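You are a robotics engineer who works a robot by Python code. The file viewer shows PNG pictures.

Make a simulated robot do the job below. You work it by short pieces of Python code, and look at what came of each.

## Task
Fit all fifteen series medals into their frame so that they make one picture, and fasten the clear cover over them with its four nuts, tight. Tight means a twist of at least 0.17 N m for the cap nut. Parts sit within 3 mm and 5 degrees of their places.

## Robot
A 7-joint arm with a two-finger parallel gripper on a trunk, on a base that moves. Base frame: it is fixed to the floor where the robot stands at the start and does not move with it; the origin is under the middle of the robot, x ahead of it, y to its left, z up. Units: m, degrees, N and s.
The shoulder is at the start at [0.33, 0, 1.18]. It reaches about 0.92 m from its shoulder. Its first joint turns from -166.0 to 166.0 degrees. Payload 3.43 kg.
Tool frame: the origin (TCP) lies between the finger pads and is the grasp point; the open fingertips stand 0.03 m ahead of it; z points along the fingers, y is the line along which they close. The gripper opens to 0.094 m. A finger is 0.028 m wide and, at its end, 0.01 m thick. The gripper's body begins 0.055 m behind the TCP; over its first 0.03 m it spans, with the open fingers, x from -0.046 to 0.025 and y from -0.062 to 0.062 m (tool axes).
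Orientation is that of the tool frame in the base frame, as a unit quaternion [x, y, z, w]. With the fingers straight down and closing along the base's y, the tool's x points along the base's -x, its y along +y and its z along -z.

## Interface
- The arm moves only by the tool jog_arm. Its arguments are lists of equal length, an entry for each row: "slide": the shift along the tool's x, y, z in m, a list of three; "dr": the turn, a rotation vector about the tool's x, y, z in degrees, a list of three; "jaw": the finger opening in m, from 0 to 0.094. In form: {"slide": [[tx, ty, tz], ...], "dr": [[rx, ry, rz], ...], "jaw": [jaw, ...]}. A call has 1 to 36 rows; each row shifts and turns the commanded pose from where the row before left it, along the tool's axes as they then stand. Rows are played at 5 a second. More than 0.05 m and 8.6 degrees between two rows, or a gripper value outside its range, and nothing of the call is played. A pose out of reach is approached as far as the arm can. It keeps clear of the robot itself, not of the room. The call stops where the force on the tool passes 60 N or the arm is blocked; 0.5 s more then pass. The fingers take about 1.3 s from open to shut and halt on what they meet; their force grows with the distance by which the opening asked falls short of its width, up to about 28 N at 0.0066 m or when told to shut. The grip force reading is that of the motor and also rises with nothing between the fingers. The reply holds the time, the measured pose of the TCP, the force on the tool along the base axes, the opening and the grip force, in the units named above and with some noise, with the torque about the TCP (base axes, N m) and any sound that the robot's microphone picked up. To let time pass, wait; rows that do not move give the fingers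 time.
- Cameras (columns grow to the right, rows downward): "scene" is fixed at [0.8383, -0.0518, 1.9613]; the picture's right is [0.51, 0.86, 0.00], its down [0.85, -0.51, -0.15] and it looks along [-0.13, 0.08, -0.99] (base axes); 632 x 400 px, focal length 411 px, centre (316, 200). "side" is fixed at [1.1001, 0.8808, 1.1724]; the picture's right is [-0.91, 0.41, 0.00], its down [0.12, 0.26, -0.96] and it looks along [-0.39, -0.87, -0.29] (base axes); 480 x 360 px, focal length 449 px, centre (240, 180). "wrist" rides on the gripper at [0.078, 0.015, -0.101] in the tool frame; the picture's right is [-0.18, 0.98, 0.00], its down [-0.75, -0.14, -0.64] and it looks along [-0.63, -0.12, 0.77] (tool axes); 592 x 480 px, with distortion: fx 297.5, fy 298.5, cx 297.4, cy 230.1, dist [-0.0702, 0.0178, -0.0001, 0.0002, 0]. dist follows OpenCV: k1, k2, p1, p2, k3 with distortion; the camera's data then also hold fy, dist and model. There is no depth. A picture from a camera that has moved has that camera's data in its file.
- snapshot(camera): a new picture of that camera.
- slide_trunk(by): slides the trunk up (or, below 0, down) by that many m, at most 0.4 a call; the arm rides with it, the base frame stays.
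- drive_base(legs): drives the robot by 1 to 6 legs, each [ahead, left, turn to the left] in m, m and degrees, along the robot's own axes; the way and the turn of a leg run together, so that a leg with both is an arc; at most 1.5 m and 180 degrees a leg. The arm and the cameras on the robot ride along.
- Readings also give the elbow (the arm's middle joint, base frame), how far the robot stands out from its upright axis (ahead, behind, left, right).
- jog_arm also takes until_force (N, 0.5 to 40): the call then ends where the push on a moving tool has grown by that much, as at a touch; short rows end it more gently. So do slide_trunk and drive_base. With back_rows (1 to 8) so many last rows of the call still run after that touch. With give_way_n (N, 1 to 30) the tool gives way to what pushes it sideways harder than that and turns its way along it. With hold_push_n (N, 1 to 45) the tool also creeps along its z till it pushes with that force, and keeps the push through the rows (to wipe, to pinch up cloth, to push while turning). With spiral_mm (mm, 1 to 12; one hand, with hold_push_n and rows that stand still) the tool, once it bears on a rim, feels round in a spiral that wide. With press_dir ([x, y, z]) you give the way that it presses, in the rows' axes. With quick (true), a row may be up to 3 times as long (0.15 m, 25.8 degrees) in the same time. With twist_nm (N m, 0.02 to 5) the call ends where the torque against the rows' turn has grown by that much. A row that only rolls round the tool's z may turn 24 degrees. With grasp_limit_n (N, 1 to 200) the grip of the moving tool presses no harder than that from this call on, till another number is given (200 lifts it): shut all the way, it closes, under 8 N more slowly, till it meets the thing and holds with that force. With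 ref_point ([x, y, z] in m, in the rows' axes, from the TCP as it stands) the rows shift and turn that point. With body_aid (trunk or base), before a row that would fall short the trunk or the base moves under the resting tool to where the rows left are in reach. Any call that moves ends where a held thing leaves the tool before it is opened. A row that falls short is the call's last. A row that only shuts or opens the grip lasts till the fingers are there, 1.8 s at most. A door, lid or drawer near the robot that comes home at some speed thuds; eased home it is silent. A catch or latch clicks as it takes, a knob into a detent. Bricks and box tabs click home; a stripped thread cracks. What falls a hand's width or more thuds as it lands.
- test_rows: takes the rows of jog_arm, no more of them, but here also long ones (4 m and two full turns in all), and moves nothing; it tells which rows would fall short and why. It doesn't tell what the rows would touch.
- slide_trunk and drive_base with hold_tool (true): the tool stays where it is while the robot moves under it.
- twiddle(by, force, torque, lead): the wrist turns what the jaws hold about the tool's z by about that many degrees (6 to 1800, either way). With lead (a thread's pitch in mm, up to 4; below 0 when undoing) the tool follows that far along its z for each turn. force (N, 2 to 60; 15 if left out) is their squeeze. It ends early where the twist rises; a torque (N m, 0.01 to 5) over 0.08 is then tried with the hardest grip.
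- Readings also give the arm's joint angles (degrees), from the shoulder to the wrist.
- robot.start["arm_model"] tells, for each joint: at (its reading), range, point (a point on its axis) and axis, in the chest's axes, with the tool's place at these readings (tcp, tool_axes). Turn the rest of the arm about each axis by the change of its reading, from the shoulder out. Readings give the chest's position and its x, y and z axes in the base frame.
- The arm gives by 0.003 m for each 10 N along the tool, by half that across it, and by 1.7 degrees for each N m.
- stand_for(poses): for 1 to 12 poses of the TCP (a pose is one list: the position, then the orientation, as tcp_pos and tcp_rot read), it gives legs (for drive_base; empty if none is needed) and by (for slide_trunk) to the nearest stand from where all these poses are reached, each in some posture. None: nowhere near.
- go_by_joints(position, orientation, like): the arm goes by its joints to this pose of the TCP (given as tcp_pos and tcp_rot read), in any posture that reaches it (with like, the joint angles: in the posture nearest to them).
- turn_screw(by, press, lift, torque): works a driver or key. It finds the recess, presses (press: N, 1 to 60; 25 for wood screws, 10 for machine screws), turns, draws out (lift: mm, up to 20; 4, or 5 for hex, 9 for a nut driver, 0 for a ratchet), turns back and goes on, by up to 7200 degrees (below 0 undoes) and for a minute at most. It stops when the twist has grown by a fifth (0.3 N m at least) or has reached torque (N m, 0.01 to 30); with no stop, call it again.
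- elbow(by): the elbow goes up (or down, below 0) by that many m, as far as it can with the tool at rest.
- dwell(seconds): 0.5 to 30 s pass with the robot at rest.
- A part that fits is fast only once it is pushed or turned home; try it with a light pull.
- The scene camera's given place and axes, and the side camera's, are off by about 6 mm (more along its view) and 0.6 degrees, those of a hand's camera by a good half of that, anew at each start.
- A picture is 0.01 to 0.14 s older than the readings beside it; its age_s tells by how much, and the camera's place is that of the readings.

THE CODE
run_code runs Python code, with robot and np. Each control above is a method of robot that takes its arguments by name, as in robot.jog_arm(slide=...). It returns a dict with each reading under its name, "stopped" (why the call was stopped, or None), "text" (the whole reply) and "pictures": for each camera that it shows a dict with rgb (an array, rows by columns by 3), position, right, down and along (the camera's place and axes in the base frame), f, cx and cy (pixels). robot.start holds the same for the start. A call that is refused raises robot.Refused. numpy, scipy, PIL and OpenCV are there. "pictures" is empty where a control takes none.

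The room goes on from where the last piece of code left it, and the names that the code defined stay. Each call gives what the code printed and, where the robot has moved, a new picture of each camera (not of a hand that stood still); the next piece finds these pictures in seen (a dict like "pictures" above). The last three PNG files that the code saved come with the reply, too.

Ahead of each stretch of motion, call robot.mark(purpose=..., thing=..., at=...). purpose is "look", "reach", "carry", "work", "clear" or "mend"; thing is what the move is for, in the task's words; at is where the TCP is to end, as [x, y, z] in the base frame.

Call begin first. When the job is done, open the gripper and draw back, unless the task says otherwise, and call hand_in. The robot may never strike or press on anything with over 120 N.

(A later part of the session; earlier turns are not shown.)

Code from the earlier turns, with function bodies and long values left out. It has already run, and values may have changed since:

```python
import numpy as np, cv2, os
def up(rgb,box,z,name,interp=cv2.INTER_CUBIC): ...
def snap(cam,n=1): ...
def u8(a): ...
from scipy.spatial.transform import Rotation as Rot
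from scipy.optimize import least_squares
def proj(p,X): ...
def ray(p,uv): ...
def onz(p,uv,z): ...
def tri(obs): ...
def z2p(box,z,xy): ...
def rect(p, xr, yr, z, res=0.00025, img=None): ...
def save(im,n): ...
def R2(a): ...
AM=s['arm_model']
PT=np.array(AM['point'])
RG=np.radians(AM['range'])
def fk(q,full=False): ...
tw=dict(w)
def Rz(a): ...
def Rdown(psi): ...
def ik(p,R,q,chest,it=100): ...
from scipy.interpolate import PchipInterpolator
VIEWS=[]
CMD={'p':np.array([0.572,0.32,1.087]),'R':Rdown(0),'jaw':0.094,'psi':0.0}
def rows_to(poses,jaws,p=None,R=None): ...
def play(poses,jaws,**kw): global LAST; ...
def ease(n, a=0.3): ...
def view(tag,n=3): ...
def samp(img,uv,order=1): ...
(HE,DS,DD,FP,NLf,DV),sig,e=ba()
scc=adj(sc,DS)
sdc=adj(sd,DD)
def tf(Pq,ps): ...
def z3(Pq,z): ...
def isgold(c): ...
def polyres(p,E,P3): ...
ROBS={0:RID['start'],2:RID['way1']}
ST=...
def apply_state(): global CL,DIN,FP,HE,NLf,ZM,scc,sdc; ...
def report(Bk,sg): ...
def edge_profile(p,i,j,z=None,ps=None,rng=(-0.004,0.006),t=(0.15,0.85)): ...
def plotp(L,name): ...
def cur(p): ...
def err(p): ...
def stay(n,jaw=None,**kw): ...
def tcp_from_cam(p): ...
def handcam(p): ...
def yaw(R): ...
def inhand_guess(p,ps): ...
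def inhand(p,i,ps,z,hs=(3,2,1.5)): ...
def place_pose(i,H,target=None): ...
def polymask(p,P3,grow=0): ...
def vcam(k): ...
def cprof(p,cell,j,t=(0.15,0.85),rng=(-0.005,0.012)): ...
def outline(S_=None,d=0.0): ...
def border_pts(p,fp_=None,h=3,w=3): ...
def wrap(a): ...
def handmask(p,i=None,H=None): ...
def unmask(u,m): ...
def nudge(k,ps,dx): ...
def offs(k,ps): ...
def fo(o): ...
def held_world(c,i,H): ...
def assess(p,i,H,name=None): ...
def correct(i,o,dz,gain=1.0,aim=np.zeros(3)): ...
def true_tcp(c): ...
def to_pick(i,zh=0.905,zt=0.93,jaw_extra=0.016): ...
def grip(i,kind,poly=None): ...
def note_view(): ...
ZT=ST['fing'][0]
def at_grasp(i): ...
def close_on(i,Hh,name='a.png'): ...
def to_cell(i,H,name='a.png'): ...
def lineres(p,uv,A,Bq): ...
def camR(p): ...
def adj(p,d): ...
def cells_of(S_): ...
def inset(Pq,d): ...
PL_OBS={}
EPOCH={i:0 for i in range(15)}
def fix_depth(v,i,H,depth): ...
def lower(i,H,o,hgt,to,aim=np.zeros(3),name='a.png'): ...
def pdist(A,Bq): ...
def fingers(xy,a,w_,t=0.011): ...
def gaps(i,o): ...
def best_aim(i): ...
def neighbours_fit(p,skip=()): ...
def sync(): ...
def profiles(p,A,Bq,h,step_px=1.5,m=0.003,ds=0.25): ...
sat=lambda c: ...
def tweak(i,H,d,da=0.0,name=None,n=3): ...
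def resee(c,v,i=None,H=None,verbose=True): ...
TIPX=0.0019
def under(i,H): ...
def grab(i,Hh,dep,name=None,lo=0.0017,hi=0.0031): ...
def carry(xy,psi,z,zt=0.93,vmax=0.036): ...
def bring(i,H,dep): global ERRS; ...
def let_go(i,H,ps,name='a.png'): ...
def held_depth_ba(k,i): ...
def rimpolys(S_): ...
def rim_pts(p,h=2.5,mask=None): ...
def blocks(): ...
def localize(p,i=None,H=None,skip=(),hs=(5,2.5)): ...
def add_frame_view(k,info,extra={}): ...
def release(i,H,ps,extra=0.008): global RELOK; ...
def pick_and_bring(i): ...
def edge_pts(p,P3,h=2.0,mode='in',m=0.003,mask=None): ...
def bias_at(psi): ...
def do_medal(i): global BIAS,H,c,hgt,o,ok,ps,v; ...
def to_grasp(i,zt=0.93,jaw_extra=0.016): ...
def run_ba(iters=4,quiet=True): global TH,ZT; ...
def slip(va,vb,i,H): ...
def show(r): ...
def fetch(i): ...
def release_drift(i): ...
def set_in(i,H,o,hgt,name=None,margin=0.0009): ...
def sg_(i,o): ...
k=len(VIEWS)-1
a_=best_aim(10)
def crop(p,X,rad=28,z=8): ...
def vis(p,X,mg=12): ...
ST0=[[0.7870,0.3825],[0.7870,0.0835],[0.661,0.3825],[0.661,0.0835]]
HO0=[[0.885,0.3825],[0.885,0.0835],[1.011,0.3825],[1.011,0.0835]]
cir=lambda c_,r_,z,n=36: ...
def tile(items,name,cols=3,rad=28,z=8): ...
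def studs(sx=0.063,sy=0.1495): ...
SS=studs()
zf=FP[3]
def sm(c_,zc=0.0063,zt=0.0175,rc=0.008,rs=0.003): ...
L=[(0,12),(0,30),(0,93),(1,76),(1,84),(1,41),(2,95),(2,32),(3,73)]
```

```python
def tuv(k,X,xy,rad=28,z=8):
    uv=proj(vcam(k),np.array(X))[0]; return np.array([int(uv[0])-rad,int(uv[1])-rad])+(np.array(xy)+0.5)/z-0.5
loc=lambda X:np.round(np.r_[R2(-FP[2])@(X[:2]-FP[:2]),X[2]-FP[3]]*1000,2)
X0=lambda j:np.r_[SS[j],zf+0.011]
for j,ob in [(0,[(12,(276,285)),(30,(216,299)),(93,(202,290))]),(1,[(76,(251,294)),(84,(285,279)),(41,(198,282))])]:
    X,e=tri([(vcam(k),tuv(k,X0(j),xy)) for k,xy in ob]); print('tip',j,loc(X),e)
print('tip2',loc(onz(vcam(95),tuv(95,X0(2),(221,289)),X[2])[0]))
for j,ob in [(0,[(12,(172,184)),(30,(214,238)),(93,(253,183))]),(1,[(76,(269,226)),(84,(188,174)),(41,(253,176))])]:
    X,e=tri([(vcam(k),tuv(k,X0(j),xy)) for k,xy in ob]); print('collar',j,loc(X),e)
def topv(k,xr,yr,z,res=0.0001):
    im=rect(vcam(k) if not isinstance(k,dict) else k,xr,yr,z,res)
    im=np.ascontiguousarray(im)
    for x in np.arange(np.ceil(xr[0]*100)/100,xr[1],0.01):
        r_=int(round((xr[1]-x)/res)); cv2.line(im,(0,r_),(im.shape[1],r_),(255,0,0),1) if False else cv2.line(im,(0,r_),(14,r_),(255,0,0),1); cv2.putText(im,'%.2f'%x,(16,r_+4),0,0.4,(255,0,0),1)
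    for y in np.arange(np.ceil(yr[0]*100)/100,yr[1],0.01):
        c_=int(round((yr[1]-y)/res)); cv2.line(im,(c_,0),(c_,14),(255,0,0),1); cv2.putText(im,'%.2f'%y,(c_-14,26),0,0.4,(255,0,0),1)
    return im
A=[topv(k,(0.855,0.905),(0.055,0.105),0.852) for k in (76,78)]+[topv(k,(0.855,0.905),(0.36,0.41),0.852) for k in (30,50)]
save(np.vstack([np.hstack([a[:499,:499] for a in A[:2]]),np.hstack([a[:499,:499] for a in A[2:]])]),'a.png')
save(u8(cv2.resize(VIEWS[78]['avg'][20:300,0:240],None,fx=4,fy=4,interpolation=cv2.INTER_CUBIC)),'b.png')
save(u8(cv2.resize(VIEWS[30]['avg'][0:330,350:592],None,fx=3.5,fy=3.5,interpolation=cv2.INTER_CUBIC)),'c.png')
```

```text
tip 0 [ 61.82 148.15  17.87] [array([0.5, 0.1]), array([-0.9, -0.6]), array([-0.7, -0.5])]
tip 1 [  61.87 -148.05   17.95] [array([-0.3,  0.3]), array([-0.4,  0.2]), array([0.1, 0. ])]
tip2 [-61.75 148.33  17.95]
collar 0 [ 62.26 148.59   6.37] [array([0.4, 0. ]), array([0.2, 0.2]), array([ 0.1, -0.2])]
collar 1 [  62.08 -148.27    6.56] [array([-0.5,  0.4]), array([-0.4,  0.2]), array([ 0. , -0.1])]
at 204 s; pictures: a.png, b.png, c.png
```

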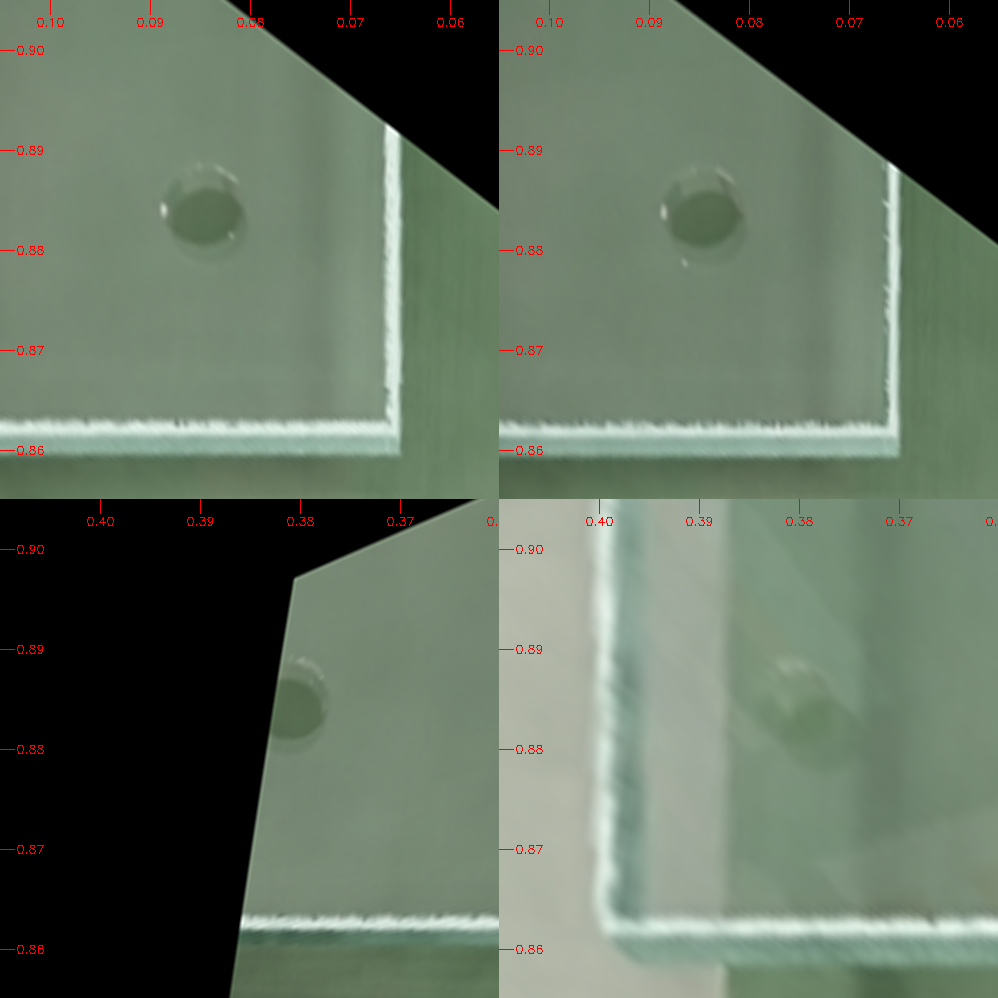

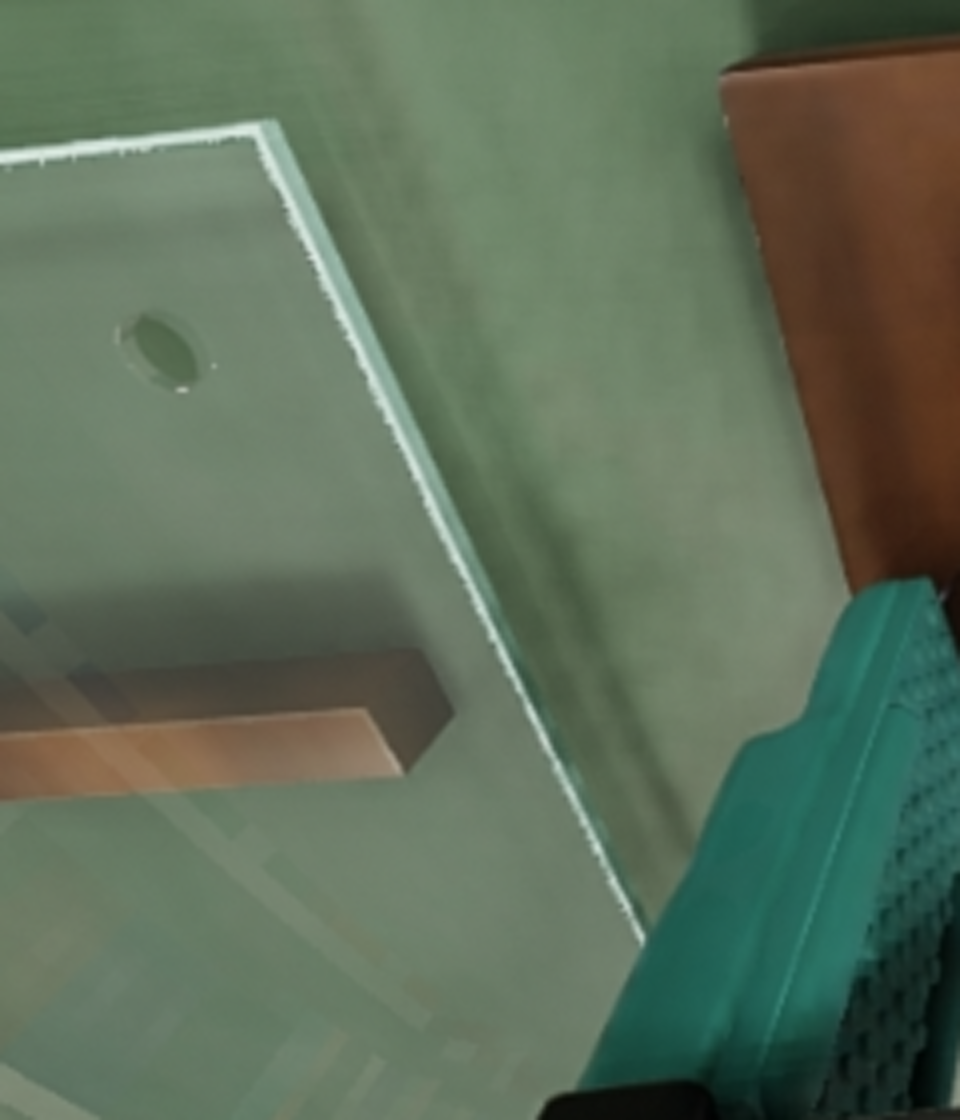

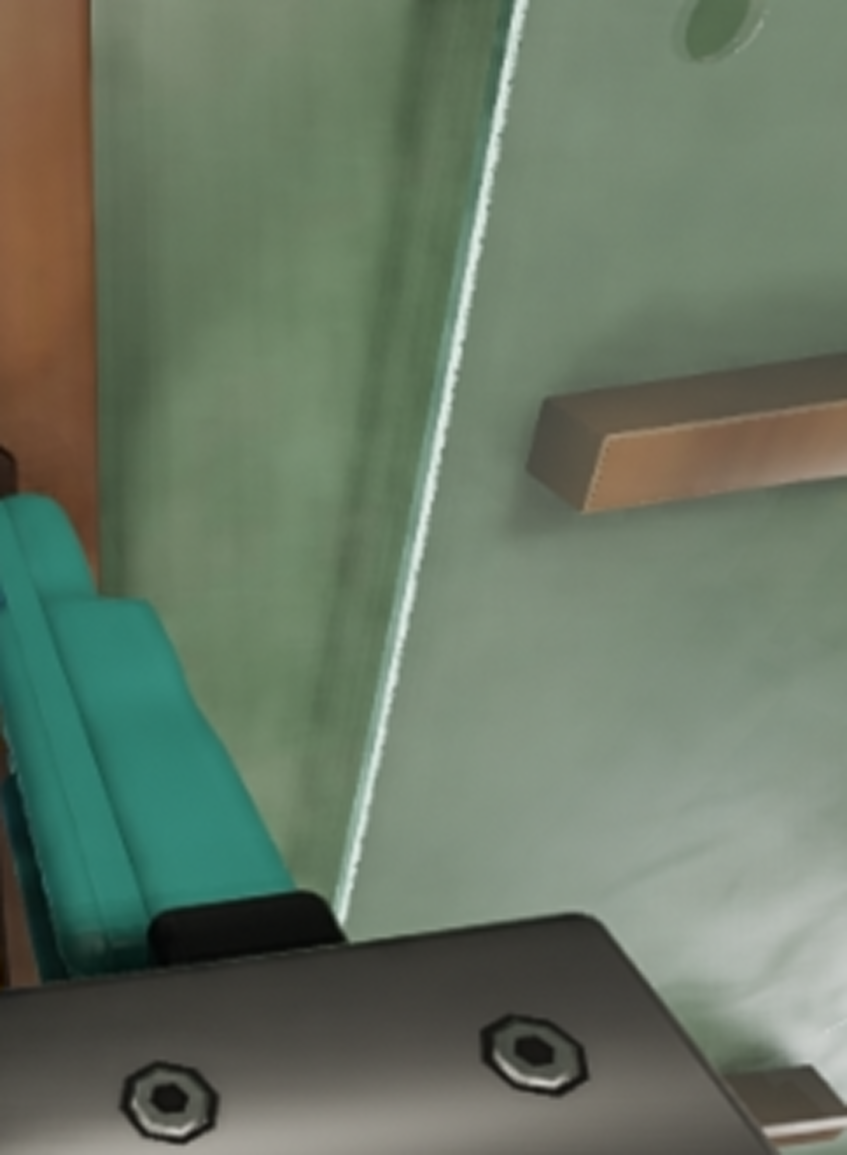

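```python
def bright(p,A,Bq,h=4,w=3,mask=None,thr=18,m=0.004,step=1.5):
    uv,nr,o,Pp,ok,t=profiles(p,A,Bq,h+w,m=m,step_px=step); out=[]; nw=int(w*4)
    for k in np.where(ok)[0]:
        if mask is not None and mask[int(uv[k,1]),int(uv[k,0])]: continue
        I=Pp[k].mean(1); j=np.argmax(np.where(np.abs(o)<=h,I,-1)); a,b=I[j-nw:j].min(),I[j+1:j+nw+1].min(); base=max(a,b); Q=Pp[k,j]
        if I[j]-base<thr or Q[1]<Q[0]-2 or Q[1]<150 or Q[1]-Q[2]>35: continue
        J=np.maximum(I[j-nw:j+nw+1]-(base+0.4*(I[j]-base)),0); out.append(uv[k]+nr[k]*(J*o[j-nw:j+nw+1]).sum()/J.sum())
    return np.array(out).reshape(-1,2)
def cov_poly(x,hx,hy): return z3(tf(np.array([[-hx,hy],[hx,hy],[hx,-hy],[-hx,-hy]]),x[:3]),x[3])
cx=np.array([0.9468,0.2328,0,0.852,0.0843,0.167])
CV={k:vcam(k) for k in ROBS}; CM={k:handmask(VIEWS[k]) for k in ROBS}
CV['sc']=scc; CV['sd']=sdc; CM['sc']=CM['sd']=None
for it in range(2):
    P3=cov_poly(cx,*cx[4:]); CO={k:{j:bright(p,P3[j],P3[(j+1)%4],h=3 if it==0 else 2,w=4 if not isinstance(k,str) else 2,mask=CM[k]) for j in range(4)} for k,p in CV.items()}
    f=lambda x:np.concatenate([polyres(CV[k],E,cov_poly(x,*x[4:])) for k,E in CO.items()])
    sol=least_squares(f,cx,loss='soft_l1',f_scale=0.3,x_scale=1e-3); cx=sol.x
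print(np.round(cx*1000,2)); print({k:([len(u) for u in E.values()],[round(float(np.median(lineres(CV[k],u,cov_poly(cx,*cx[4:])[j],cov_poly(cx,*cx[4:])[(j+1)%4]))),2) for j,u in E.items() if len(u)>5]) for k,E in CO.items() if sum(len(u) for u in E.values())>10})
def lprof(p,A,Bq,n,rng=(-0.005,0.006)):
    o=np.arange(rng[0],rng[1],0.0001); X=np.linspace(A,Bq,30); G=X[:,None]+np.array(n)*o[None,:,None]
    uv=proj(p,G.reshape(-1,3)).reshape(30,len(o),2); return o,samp(p['avg'],uv,3).mean(0),((p['position']-A)@n)/(p['position'][2]-A[2])
xn=cx[0]-cx[4]; yr_=cx[1]-cx[5]; zc=cx[3]; n_=np.array([-1.,0,0])
plotp([('v78 near',lprof(vcam(78),np.array([xn,0.07,zc]),np.array([xn,0.1,zc]),n_)),('v78 right',lprof(vcam(78),np.array([0.866,yr_,zc]),np.array([0.885,yr_,zc]),np.array([0,-1.,0]))),('v19 near',lprof(vcam(19),np.array([xn,0.24,zc]),np.array([xn,0.28,zc]),n_)),('v50 near',lprof(vcam(50),np.array([xn,0.33,zc]),np.array([xn,0.39,zc]),n_)),('v12 near',lprof(vcam(12),np.array([xn,0.1,zc]),np.array([xn,0.14,zc]),n_,rng=(-0.005,0.009)))],'a.png')
# bar corners
b78=lambda xy:z2p((0,20),4,xy); b30=lambda xy:z2p((350,0),3.5,xy)
for nm,p,tp,bt in [('R a',vcam(78),b78((367,708)),b78((420,648))),('R b',vcam(78),b78((404,776)),b78((455,712))),('L a',vcam(30),b30((607,437)),b30((545,399))),('L b',vcam(30),b30((583,513)),b30((526,470)))]:
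    for zt in (0.848,0.849):
        X=onz(p,tp,zt)[0]; d=ray(p,bt)[0]; t=((X-p['position'])[:2]@d[:2])/(d[:2]@d[:2]); print(nm,np.round(X,4),'bottom z',round(p['position'][2]+t*d[2],4))
```

```text
[947.09 233.01  -1.58 851.42  84.4  167.36]
{0: ([5, 0, 0, 115], [-0.32]), 2: ([53, 4, 0, 53], [-0.12, -0.07]), 6: ([0, 0, 11, 15], [0.11, -0.01]), 12: ([0, 0, 14, 19], [0.13, -0.02]), 16: ([0, 0, 7, 158], [-0.4, -0.2]), 19: ([0, 0, 6, 153], [-0.01, 0.19]), 22: ([0, 16, 0, 115], [-0.21, -0.05]), 27: ([0, 12, 0, 106], [-0.47, -0.01]), 30: ([0, 0, 0, 165], [0.05]), 32: ([0, 0, 0, 161], [0.01]), 41: ([0, 3, 0, 91], [0.1]), 44: ([0, 0, 0, 79], [0.17]), 47: ([74, 0, 0, 123], [-0.12, 0.15]), 50: ([71, 0, 0, 114], [0.17, -0.1]), 53: ([0, 0, 6, 26], [-0.35, 0.31]), 55: ([0, 0, 6, 17], [-0.28, 0.26]), 63: ([20, 0, 0, 126], [0.16, -0.11]), 68: ([22, 0, 0, 112], [0.02, 0.05]), 71: ([6, 0, 0, 21], [-0.05, -0.03]), 73: ([4, 0, 0, 14], [0.15]), 76: ([0, 28, 39, 132], [-0.32, 0.09, 0.17]), 78: ([0, 19, 35, 131], [-0.04, -0.17, -0.18]), 87: ([0, 1, 0, 67], [-0.03]), 90: ([0, 2, 0, 56], [-0.12]), 93: ([34, 0, 0, 45], [0.09, 0.0]), 95: ([29, 0, 0, 38], [0.13, 0.09]), 'sc': ([13, 78, 41, 74], [-0.1, -0.02, 0.13, 0.11]), 'sd': ([82, 67, 55, 68], [-0.23, 0.19, 0.45, -0.22])}
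R a [0.8872 0.1323 0.848 ] bottom z 0.833
R a [0.8863 0.1317 0.849 ] bottom z 0.8341
R b [0.8876 0.1436 0.848 ] bottom z 0.8323
R b [0.8867 0.1429 0.849 ] bottom z 0.8334
L a [0.8884 0.3334 0.848 ] bottom z 0.8326
L a [0.8876 0.3338 0.849 ] bottom z 0.8338
L b [0.8881 0.3222 0.848 ] bottom z 0.8326
L b [0.8874 0.3228 0.849 ] bottom z 0.8337
at 204 s; pictures: a.png
```

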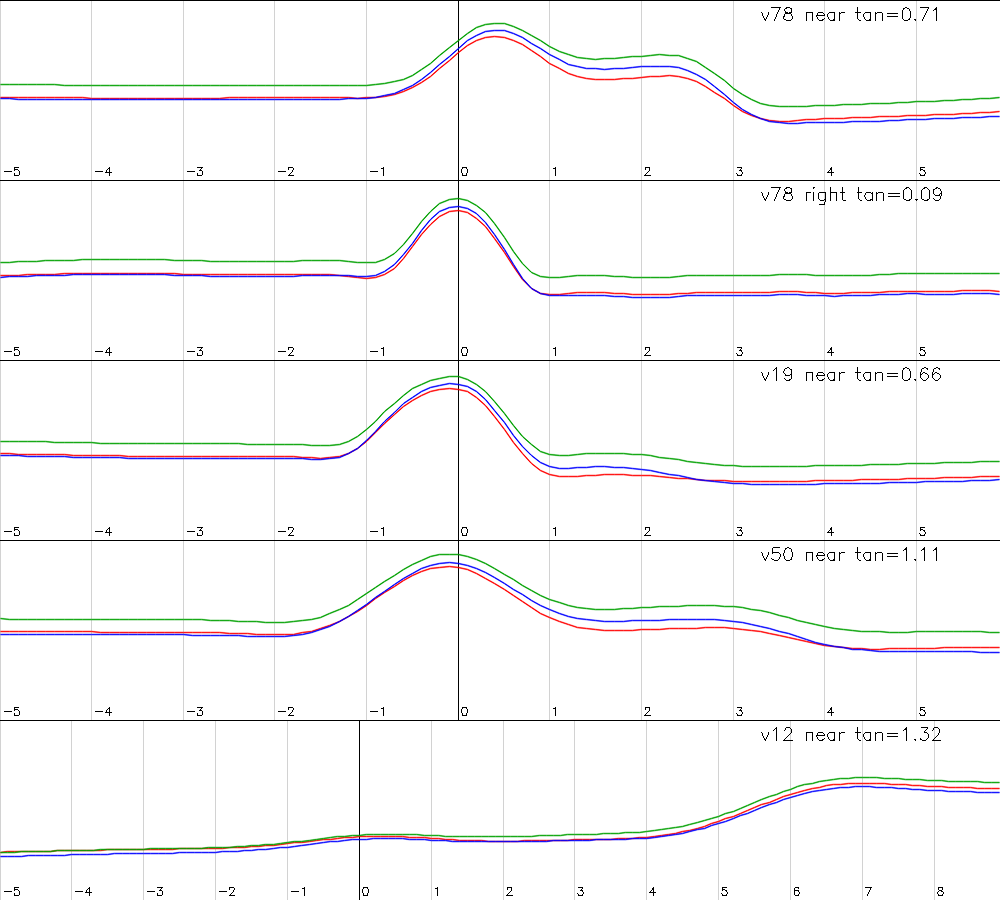

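```python
tc=adj(tw,HE)
def onx(p,uv,x):
    d=ray(p,uv); return p['position']+d*((x-p['position'][0])/d[:,0])[:,None]
# right finger at 94 mm (start picture) and at 54 mm
prof=[(105,124),(145,116),(160,109),(185,108),(215,118),(240,140),(280,190),(315,238),(350,252),(410,252),(470,315),(540,398),(600,445),(700,560),(778,648),(825,650),(975,815),(697,758)]
X=onx(tc,np.array([z2p((380,110),5,q) for q in prof]),0.01365); print(np.round(np.c_[X[:,1]-0.047,X[:,2]]*1000,1).tolist())
prof=[(150,174),(225,156),(280,142),(340,148),(385,180),(430,250),(480,350),(510,425),(560,445),(655,440),(730,555),(795,690)]
X=onx(tc,np.array([z2p((340,125),10,q) for q in prof]),0.01365); print(np.round(np.c_[X[:,1]-0.027,X[:,2]]*1000,1).tolist())
print('rail corners',np.round(onx(tc,[[520,262],[588,350],[80,315],[30,403]],0.025)*1000,1))
a=topv(0,(0.59,0.66),(0.18,0.30),0.8463,0.0002); b=topv(55,(0.59,0.66),(0.18,0.30),0.8463,0.0002); c_=topv(90,(0.59,0.66),(0.10,0.22),0.8463,0.0002); d_=topv(19,(0.79,0.87),(0.2,0.32),0.8463,0.0002)
save(np.vstack([np.hstack([a[:349,:599],b[:349,:599]]),np.hstack([c_[:349,:599],d_[:349,:599]])]),'a.png')
p=snap('side',3); up(u8(p['avg']),(240,40,480,360),4,'b.png')
```

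```text
[[0.4, 25.6], [3.8, 25.8], [5.4, 26.7], [7.3, 26.1], [8.9, 23.3], [9.3, 18.5], [9.1, 9.1], [8.8, 1.2], [10.2, -1.4], [13.9, -2.7], [14.0, -11.6], [13.6, -21.5], [14.5, -26.8], [14.3, -37.3], [14.2, -44.2], [16.1, -44.7], [16.0, -55.3], [7.0, -50.2]]
[[0.8, 25.8], [4.1, 26.3], [6.5, 26.8], [8.8, 25.2], [9.9, 21.4], [10.2, 14.5], [10.1, 5.9], [9.8, 0.1], [11.1, -1.8], [14.2, -2.5], [14.5, -10.4], [14.1, -18.5]]
rail corners [[ 25.   45.7 -59.6]
 [ 25.   45.8 -76.6]
 [ 25.  -44.3 -59.1]
 [ 25.  -43.3 -77.3]]
at 204 s; pictures: a.png, b.png
```

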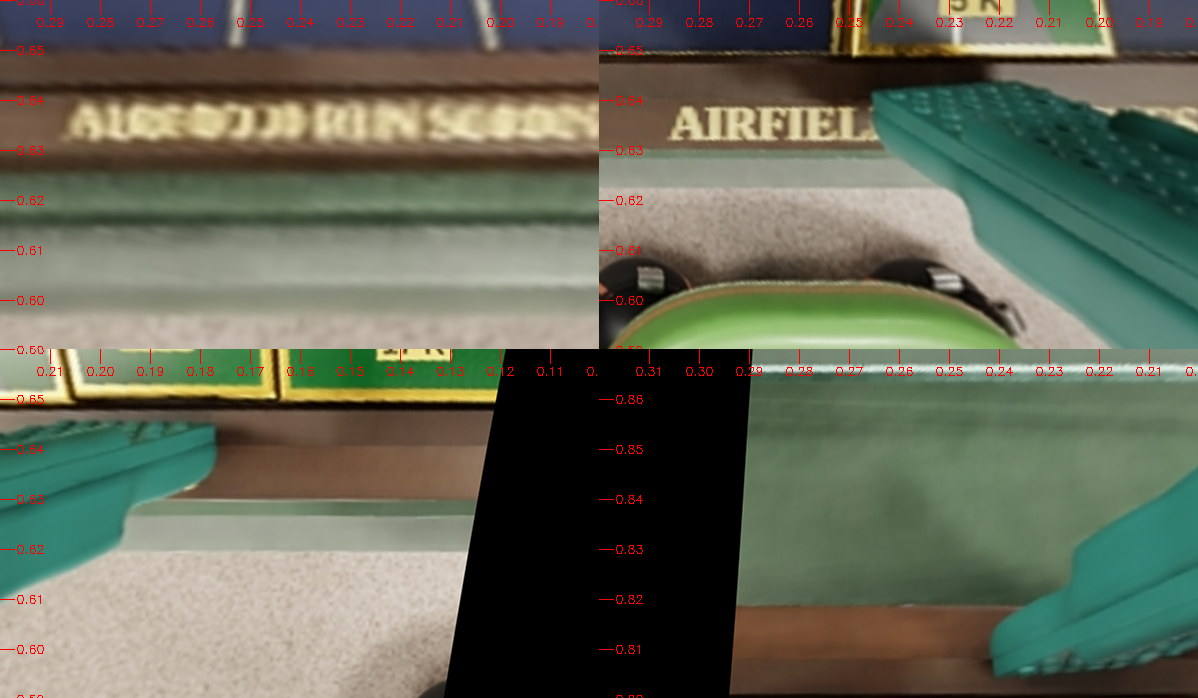

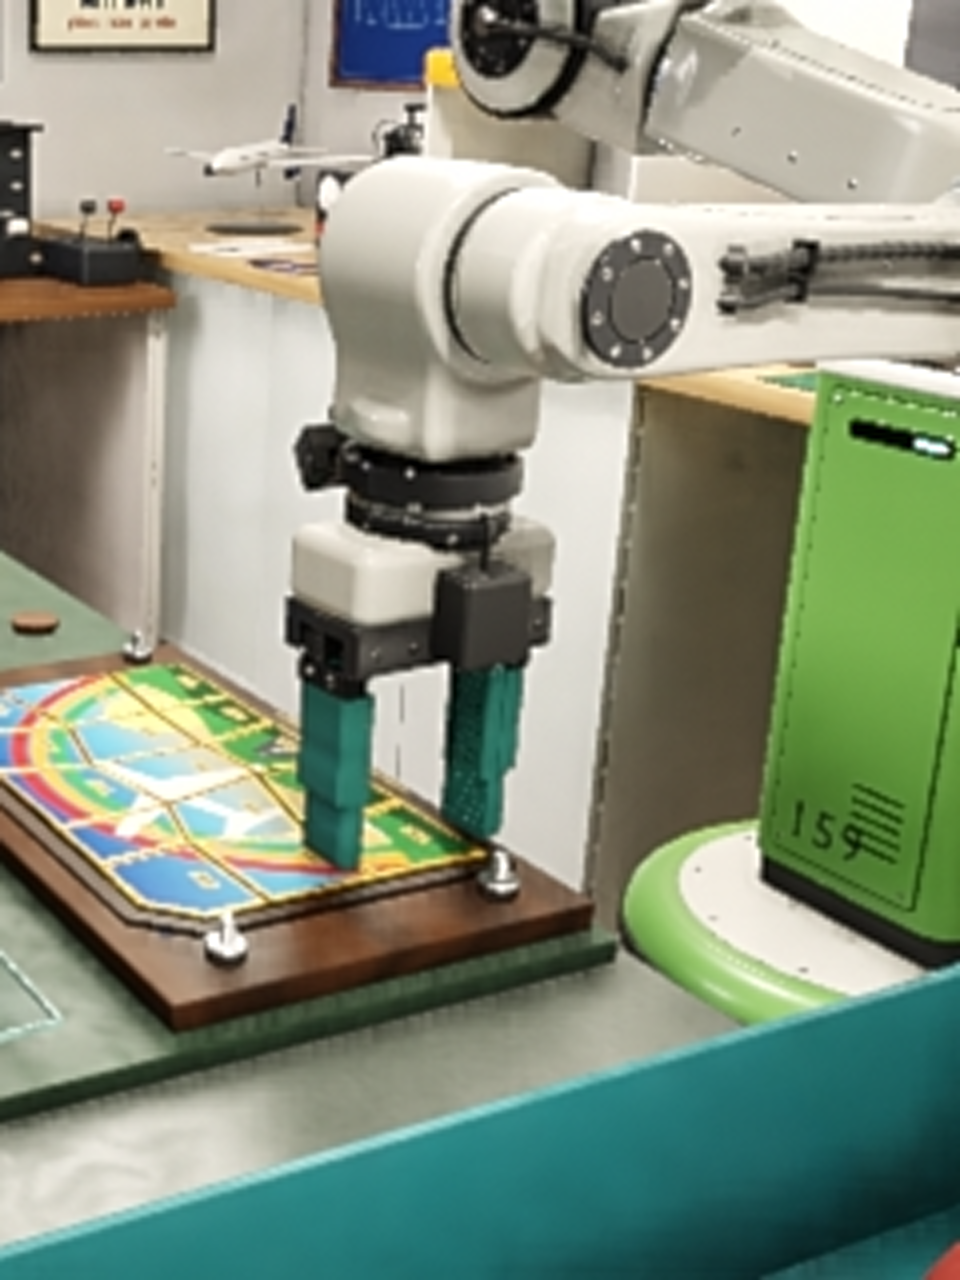

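```python
import inspect
s1=snap('scene',4); s2=snap('side',4)
up(u8(s1['avg']),(0,0,632,400),2,'scene.png'); up(u8(s2['avg']),(0,0,480,360),2.5,'side.png')
```

```text
at 204 s; pictures: scene.png, side.png
```

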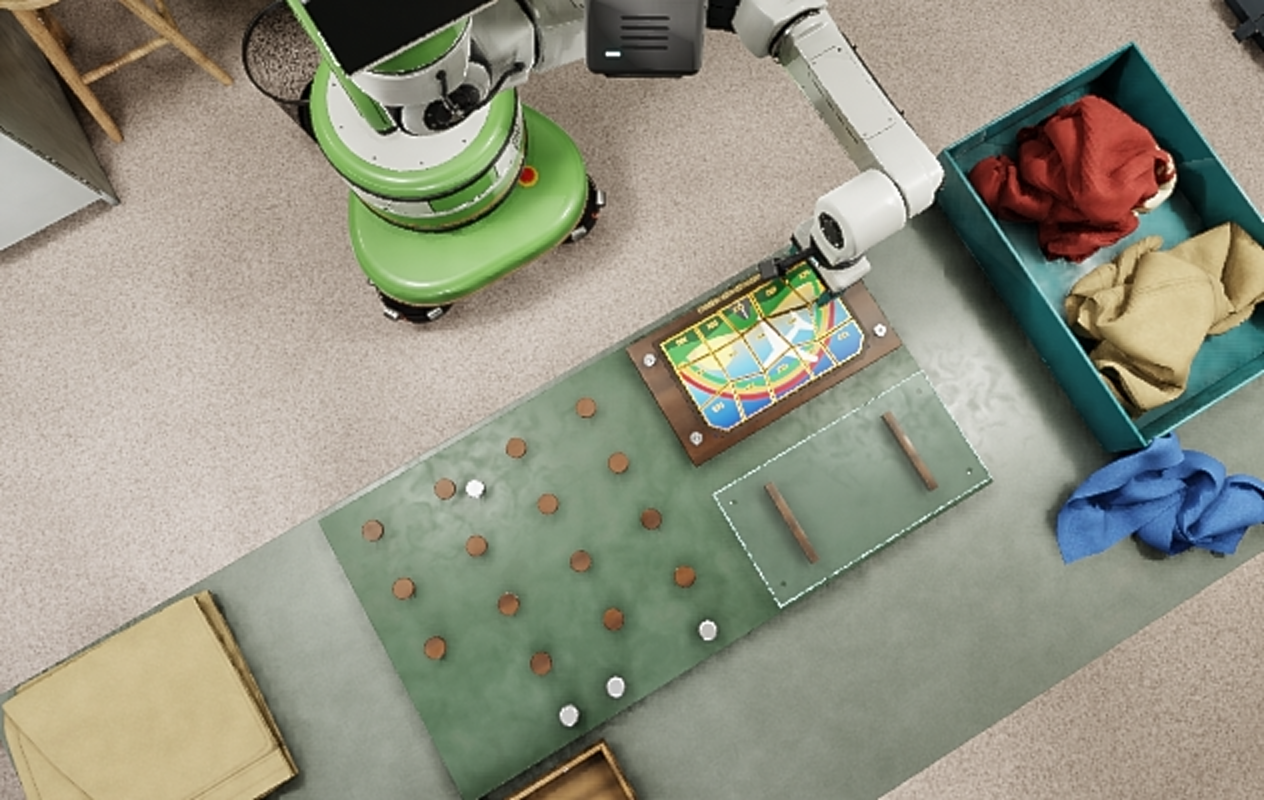

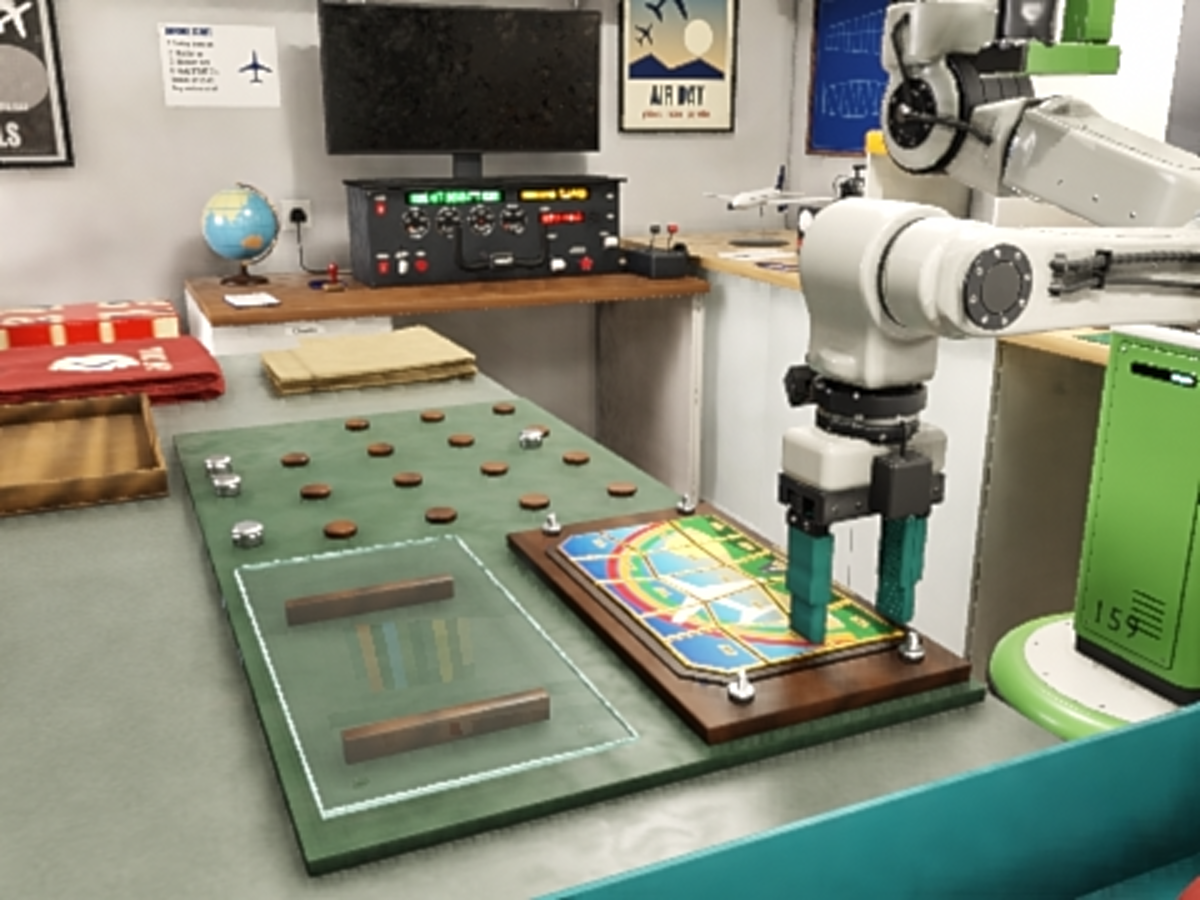

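```python
def Rp(th,yaw=0.0,roll=0.0):
    t=np.radians(th); z=np.array([np.cos(t),0,-np.sin(t)]); x=np.array([0,-1.,0]); R=np.c_[x,np.cross(z,x),z]
    return Rz(yaw)@R@Rot.from_rotvec([0,0,np.radians(roll)]).as_matrix()
print(np.round(Rp(90)-Rdown(90),6).any(), ZT, TIPX)
ZC=0.0284
E0=np.array([0.8622,0.2330,0.8484])
def ins_pose(s,c,th,w,E=E0):
    R=Rp(th); u=R[:,2]; n=-R[:,1]
    return E+s*u-c*n+(w/2)*n-ZC*u,R
TH0=22; W0=0.090
seq=[(CMD['p']+[0,0,0.05],CMD['R']),(np.array([0.76,0.26,0.95]),Rp(50)),ins_pose(-0.012,0.002,TH0,W0),ins_pose(0.013,0.0005,TH0,W0),
     (np.array([0.83,0.233,0.95]),Rp(15)),(np.array([0.72,0.233,0.93]),Rp(2)),(np.array([0.624,0.233,0.89]),Rp(0)),(np.array([0.624,0.233,0.865]),Rp(2)),(np.array([0.59,0.233,0.865]),Rp(2))]
for p_,R_ in seq: print(np.round(p_,4))
for k in range(2,len(seq)+1):
    t=robot.test_rows(**rows_to(seq[:k],[0.09]*k)); print(k,t['text'])
print(np.degrees(RG)); print(np.round(PT,3)); print(AM['tcp'])
```

```text
False 0.026499930780925468 0.0019
[0.6758 0.3374 0.9318]
[0.76 0.26 0.95]
[0.8408 0.233  0.9034]
[0.8646 0.233  0.8954]
[0.83  0.233 0.95 ]
[0.72  0.233 0.93 ]
[0.624 0.233 0.89 ]
[0.624 0.233 0.865]
[0.59  0.233 0.865]
2 every row is in reach
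3 every row is in reach
4 every row is in reach
5 every row is in reach
6 every row is in reach
7 every row is in reach
8 every row is in reach
9 every row is in reach
[[-164.  164.]
 [ -66.  124.]
 [-147.  147.]
 [   2.  147.]
 [-164.  164.]
 [-115.  115.]
 [-172.  172.]]
[[-0.    -0.     0.1  ]
 [-0.    -0.     0.   ]
 [-0.026  0.107 -0.013]
 [-0.053  0.368 -0.027]
 [ 0.044  0.398  0.018]
 [ 0.242  0.319  0.113]
 [ 0.242  0.319  0.043]]
[0.2418, 0.3193, -0.0917]
at 204 s; pictures: scene, wrist, side
```

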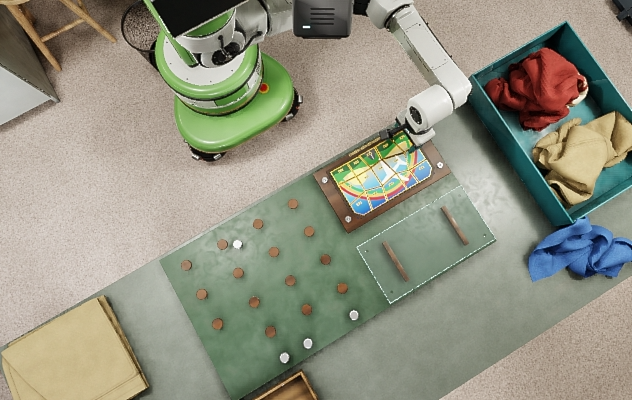

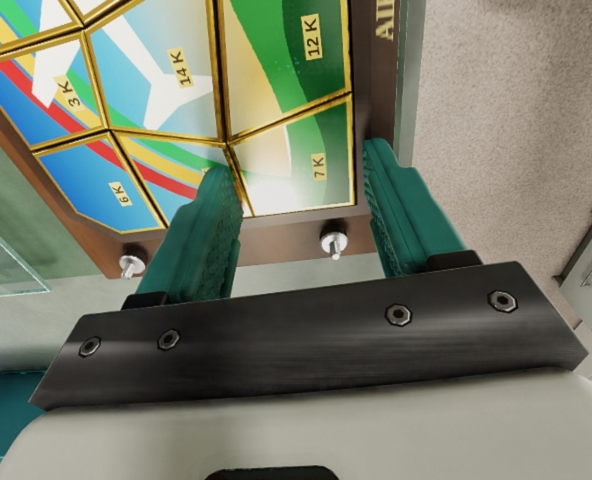

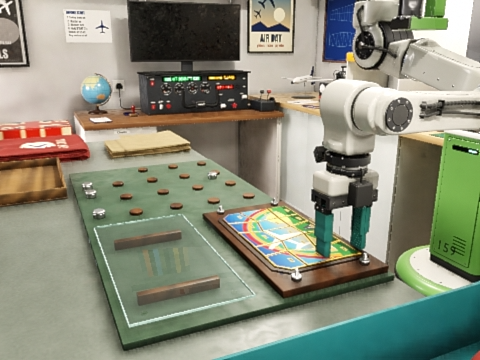

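```python
from scipy.spatial.transform import Slerp
def ppath(wps,start,vmax=0.04,wmax=7.5,nmin=2,a=0.25):
    # wps: (pos, pitch, yaw, roll)
    W_=np.array([np.r_[w[0],w[1:]] for w in [start]+list(wps)],float)
    dist=lambda Q:np.maximum(np.linalg.norm(np.diff(Q[:,:3],axis=0),axis=1)/vmax,np.linalg.norm(np.diff(Q[:,3:],axis=0),axis=1)/wmax)
    u=np.r_[0,np.cumsum(dist(W_)+1e-6)]; f=PchipInterpolator(u,W_); uu=np.linspace(0,u[-1],1500); L_=np.r_[0,np.cumsum(dist(f(uu))+1e-9)]
    for n in range(max(nmin,int(L_[-1])),80):
        Sx=ease(n,a)*L_[-1]
        if np.diff(np.r_[0,Sx]).max()<=1.0: break
    Q=f(np.interp(Sx,L_,uu)); Q[-1]=W_[-1]; return Q
def qposes(Q): return [(q[:3],Rp(*q[3:])) for q in Q]
def handpts(p,R,w,body=0.062):
    P=[]
    for sg in (1,-1):
        for x in (-0.014,0.014):
            for y,z in ((0,ZC),(0.010,ZC),(0.010,0),(0.0143,-0.002),(0.0143,-0.044),(0.016,-0.045),(0.016,-0.055)): P.append([x,sg*(w/2+y),z])
        for x in (-0.046,0.025):
            for z in (-0.055,-0.085): P.append([x,sg*body,z])
    return p+np.array(P)@R.T
CUR=(CMD['p'].copy(),90,CMD['psi']-90,0)
pre=ins_pose(-0.014,0.003,TH0,W0)[0]
wp1=[(CMD['p']+[0,0,0.018],90,CUR[2],0),(np.array([0.73,0.295,0.937]),66,1,0),(np.array([0.805,0.24,0.930]),30,0,0),(pre,TH0,0,0)]
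Q1=ppath(wp1,CUR,vmax=0.035,wmax=7.5)
q=np.radians(LAST['joint angles']); ch=np.array(LAST['chest position'])
for p_,R_ in qposes(Q1)+seq[3:]:
    q,e=ik(p_,R_,q,ch); pts=fk(q,True)[2]+ch; H_=handpts(p_,R_,0.09); k=H_[:,2].argmin()
    print(np.round(p_,3),np.round(np.degrees(q)),'elbow',np.round(pts[3],2),'wrist',np.round(pts[5],2),'low',np.round(H_[k],3))
print(robot.test_rows(**rows_to(qposes(Q1),[0.09]*len(Q1)))['text'])
# bin position
for uv in [(470,76),(566,22),(568,224)]: print(np.round(onz(scc,uv,0.98),3))
```

```text
[0.676 0.337 0.89 ] [-93.  76.  88.  93. -76. -93. -91.] elbow [0.35 0.36 1.09] wrist [0.68 0.34 1.09] low [0.63  0.35  0.861]
[0.679 0.335 0.91 ] [-93.  77.  86.  95. -78. -93. -92.] elbow [0.35 0.36 1.1 ] wrist [0.67 0.33 1.12] low [0.624 0.347 0.881]
[0.694 0.323 0.925] [-94.  76.  84.  98. -77. -90. -94.] elbow [0.34 0.36 1.09] wrist [0.67 0.32 1.13] low [0.643 0.336 0.889]
[0.71  0.311 0.933] [-95.  75.  82. 102. -75. -86. -95.] elbow [0.33 0.36 1.08] wrist [0.66 0.31 1.13] low [0.663 0.324 0.891]
[0.725 0.299 0.937] [-96.  72.  81. 105. -72. -81. -97.] elbow [0.33 0.36 1.07] wrist [0.65 0.3  1.13] low [0.685 0.312 0.89 ]
[0.74  0.287 0.937] [-97.  69.  81. 107. -69. -76. -97.] elbow [0.32 0.35 1.05] wrist [0.64 0.29 1.12] low [0.705 0.3   0.885]
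[0.753 0.275 0.936] [-98.  66.  81. 110. -65. -70. -98.] elbow [0.32 0.34 1.03] wrist [0.63 0.27 1.1 ] low [0.725 0.289 0.881]
[0.766 0.264 0.935] [-99.  62.  81. 112. -61. -65. -98.] elbow [0.31 0.33 1.01] wrist [0.63 0.26 1.09] low [0.745 0.277 0.877]
[0.78  0.253 0.934] [-100.   58.   82.  114.  -57.  -59.  -97.] elbow [0.31 0.32 0.98] wrist [0.62 0.25 1.07] low [0.766 0.267 0.873]
[0.796 0.243 0.931] [-101.   54.   83.  114.  -53.  -52.  -96.] elbow [0.31 0.3  0.96] wrist [0.62 0.24 1.04] low [0.79  0.257 0.87 ]
[0.817 0.237 0.923] [-100.   50.   84.  111.  -49.  -45.  -94.] elbow [0.32 0.29 0.94] wrist [0.63 0.24 1.01] low [0.818 0.251 0.861]
[0.833 0.234 0.908] [-99.  47.  85. 108. -48. -39. -92.] elbow [0.32 0.28 0.93] wrist [0.64 0.23 0.99] low [0.837 0.248 0.847]
[0.839 0.233 0.903] [-99.  47.  86. 107. -47. -37. -91.] elbow [0.32 0.27 0.92] wrist [0.65 0.23 0.98] low [0.844 0.247 0.842]
[0.865 0.233 0.895] [-94.  47.  84. 102. -46. -35. -91.] elbow [0.35 0.27 0.92] wrist [0.67 0.23 0.97] low [0.87  0.247 0.834]
[0.83  0.233 0.95 ] [-101.   46.   84.  111.  -48.  -34.  -91.] elbow [0.31 0.27 0.92] wrist [0.63 0.23 1.  ] low [0.843 0.247 0.89 ]
[0.72  0.233 0.93 ] [-125.   56.  112.  118.  -58.   -1.  -83.] elbow [0.19 0.27 0.96] wrist [0.52 0.23 0.94] low [0.663 0.279 0.87 ]
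[0.624 0.233 0.89 ] [-133.   70.  129.  119.  -52.   21.  -89.] elbow [0.12 0.27 1.03] wrist [0.42 0.23 0.89] low [0.569 0.279 0.828]
[0.624 0.233 0.865] [-132.   69.  130.  116.  -51.   21.  -89.] elbow [0.12 0.27 1.02] wrist [0.42 0.23 0.87] low [0.567 0.279 0.805]
[0.59  0.233 0.865] [-135.   73.  134.  118.  -49.   25.  -91.] elbow [0.1  0.27 1.04] wrist [0.39 0.23 0.87] low [0.533 0.279 0.805]
every row is in reach
[[0.639 0.522 0.98 ]]
[[0.641 0.819 0.98 ]]
[[1.07  0.517 0.98 ]]
at 204 s; pictures: scene, wrist, side
```

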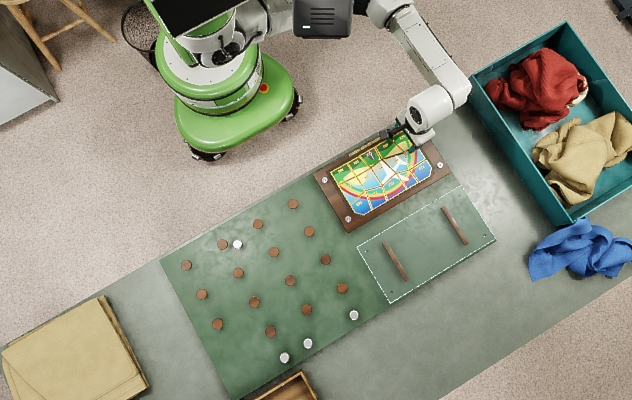

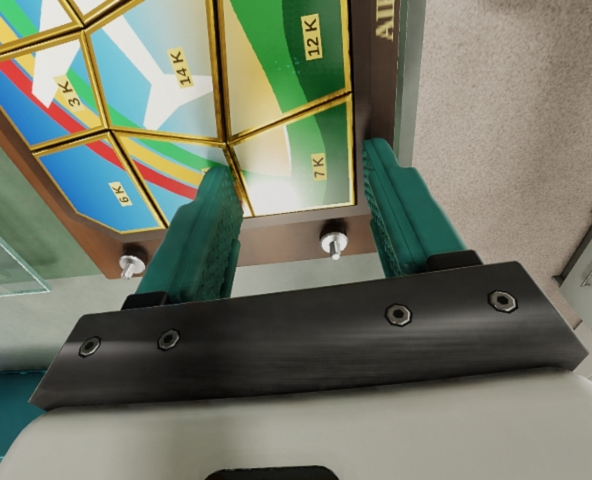

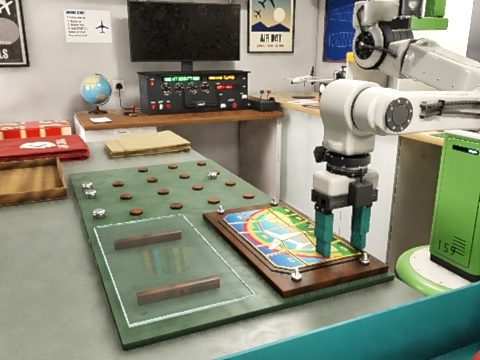

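```python
def pgo(wps,jaw=None,jaw_from=0.0,test=False,hold=0,vmax=0.035,wmax=7.5,nmin=2,a=0.25,**kw):
    global CUR
    Q=ppath(wps,CUR,vmax,wmax,nmin,a); n=len(Q); poses=qposes(Q)
    j0=CMD['jaw']; j1=j0 if jaw is None else jaw
    jaws=[j0 if (k+1)/n<=jaw_from else j1 for k in range(n)]
    poses+=[poses[-1]]*hold; jaws+=[j1]*hold
    if test:
        t=robot.test_rows(**rows_to(poses,jaws)); print(n,t['text']); return Q
    r=play(poses,jaws,**kw); CUR=(Q[-1][:3].copy(),*Q[-1][3:]); CMD['psi']=90+Q[-1][4]
    if r['stopped']: print('STOPPED',r['stopped'])
    return r
pre=ins_pose(-0.018,0.0,TH0,W0)[0]
wp1=[(CMD['p']+[0,0,0.018],90,CUR[2],0),(np.array([0.73,0.295,0.939]),66,1,0),(np.array([0.800,0.24,0.934]),30,0,0),(pre,TH0,0,0)]
robot.mark(purpose="reach",thing="clear cover",at=[float(v) for v in ins_pose(0.013,0.0005,TH0,W0)[0]])
r=pgo(wp1,jaw=W0,jaw_from=0.2,hold=1,grasp_limit_n=200)
print(pre,r['text'])
v=view('cov_pre',4); up(u8(v['avg']),(0,0,592,480),2,'w.png')
```

```text
t 206.9 p [0.8362 0.2329 0.9087] dp [ 0.2 -0.1  1.2] F [-1.0, -0.5, 0.9] T [0.02, 0.02, 0.01] w 0.0897 g 0.0 q [-99.4, 46.9, 86.0, 107.6, -47.4, -36.9, -91.5] stop None
[0.83603597 0.233      0.90750502] t: 206.9
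tcp_pos: [0.8362, 0.2329, 0.9087]
tcp_rot: [-0.586, 0.588, -0.395, 0.395]
force: [-1.0, -0.5, 0.9]
wrist_torque: [0.02, 0.02, 0.01]
gripper_width: 0.0897
grasp_force: 0.0
joint angles: [-99.4, 46.9, 86.0, 107.6, -47.4, -36.9, -91.5]
elbow: [0.3206, 0.2754, 0.9299]
joints allow a turn about the tool's z of: [130.0, -110.0]
trunk travel left (down, up): [-0.374, 0.236]
robot x, y, heading: [-0.0021, -0.0002, -0.0]
stands out: [0.885, 0.45, 0.369, 0.29]
chest position: [0.3301, 0.001, 1.1789]
chest axes: [[1.0, 0.0, -0.0002], [0.0, 1.0, -0.0001], [0.0002, 0.0001, 1.0]]
at 207 s; pictures: scene, wrist, side, w.png
```

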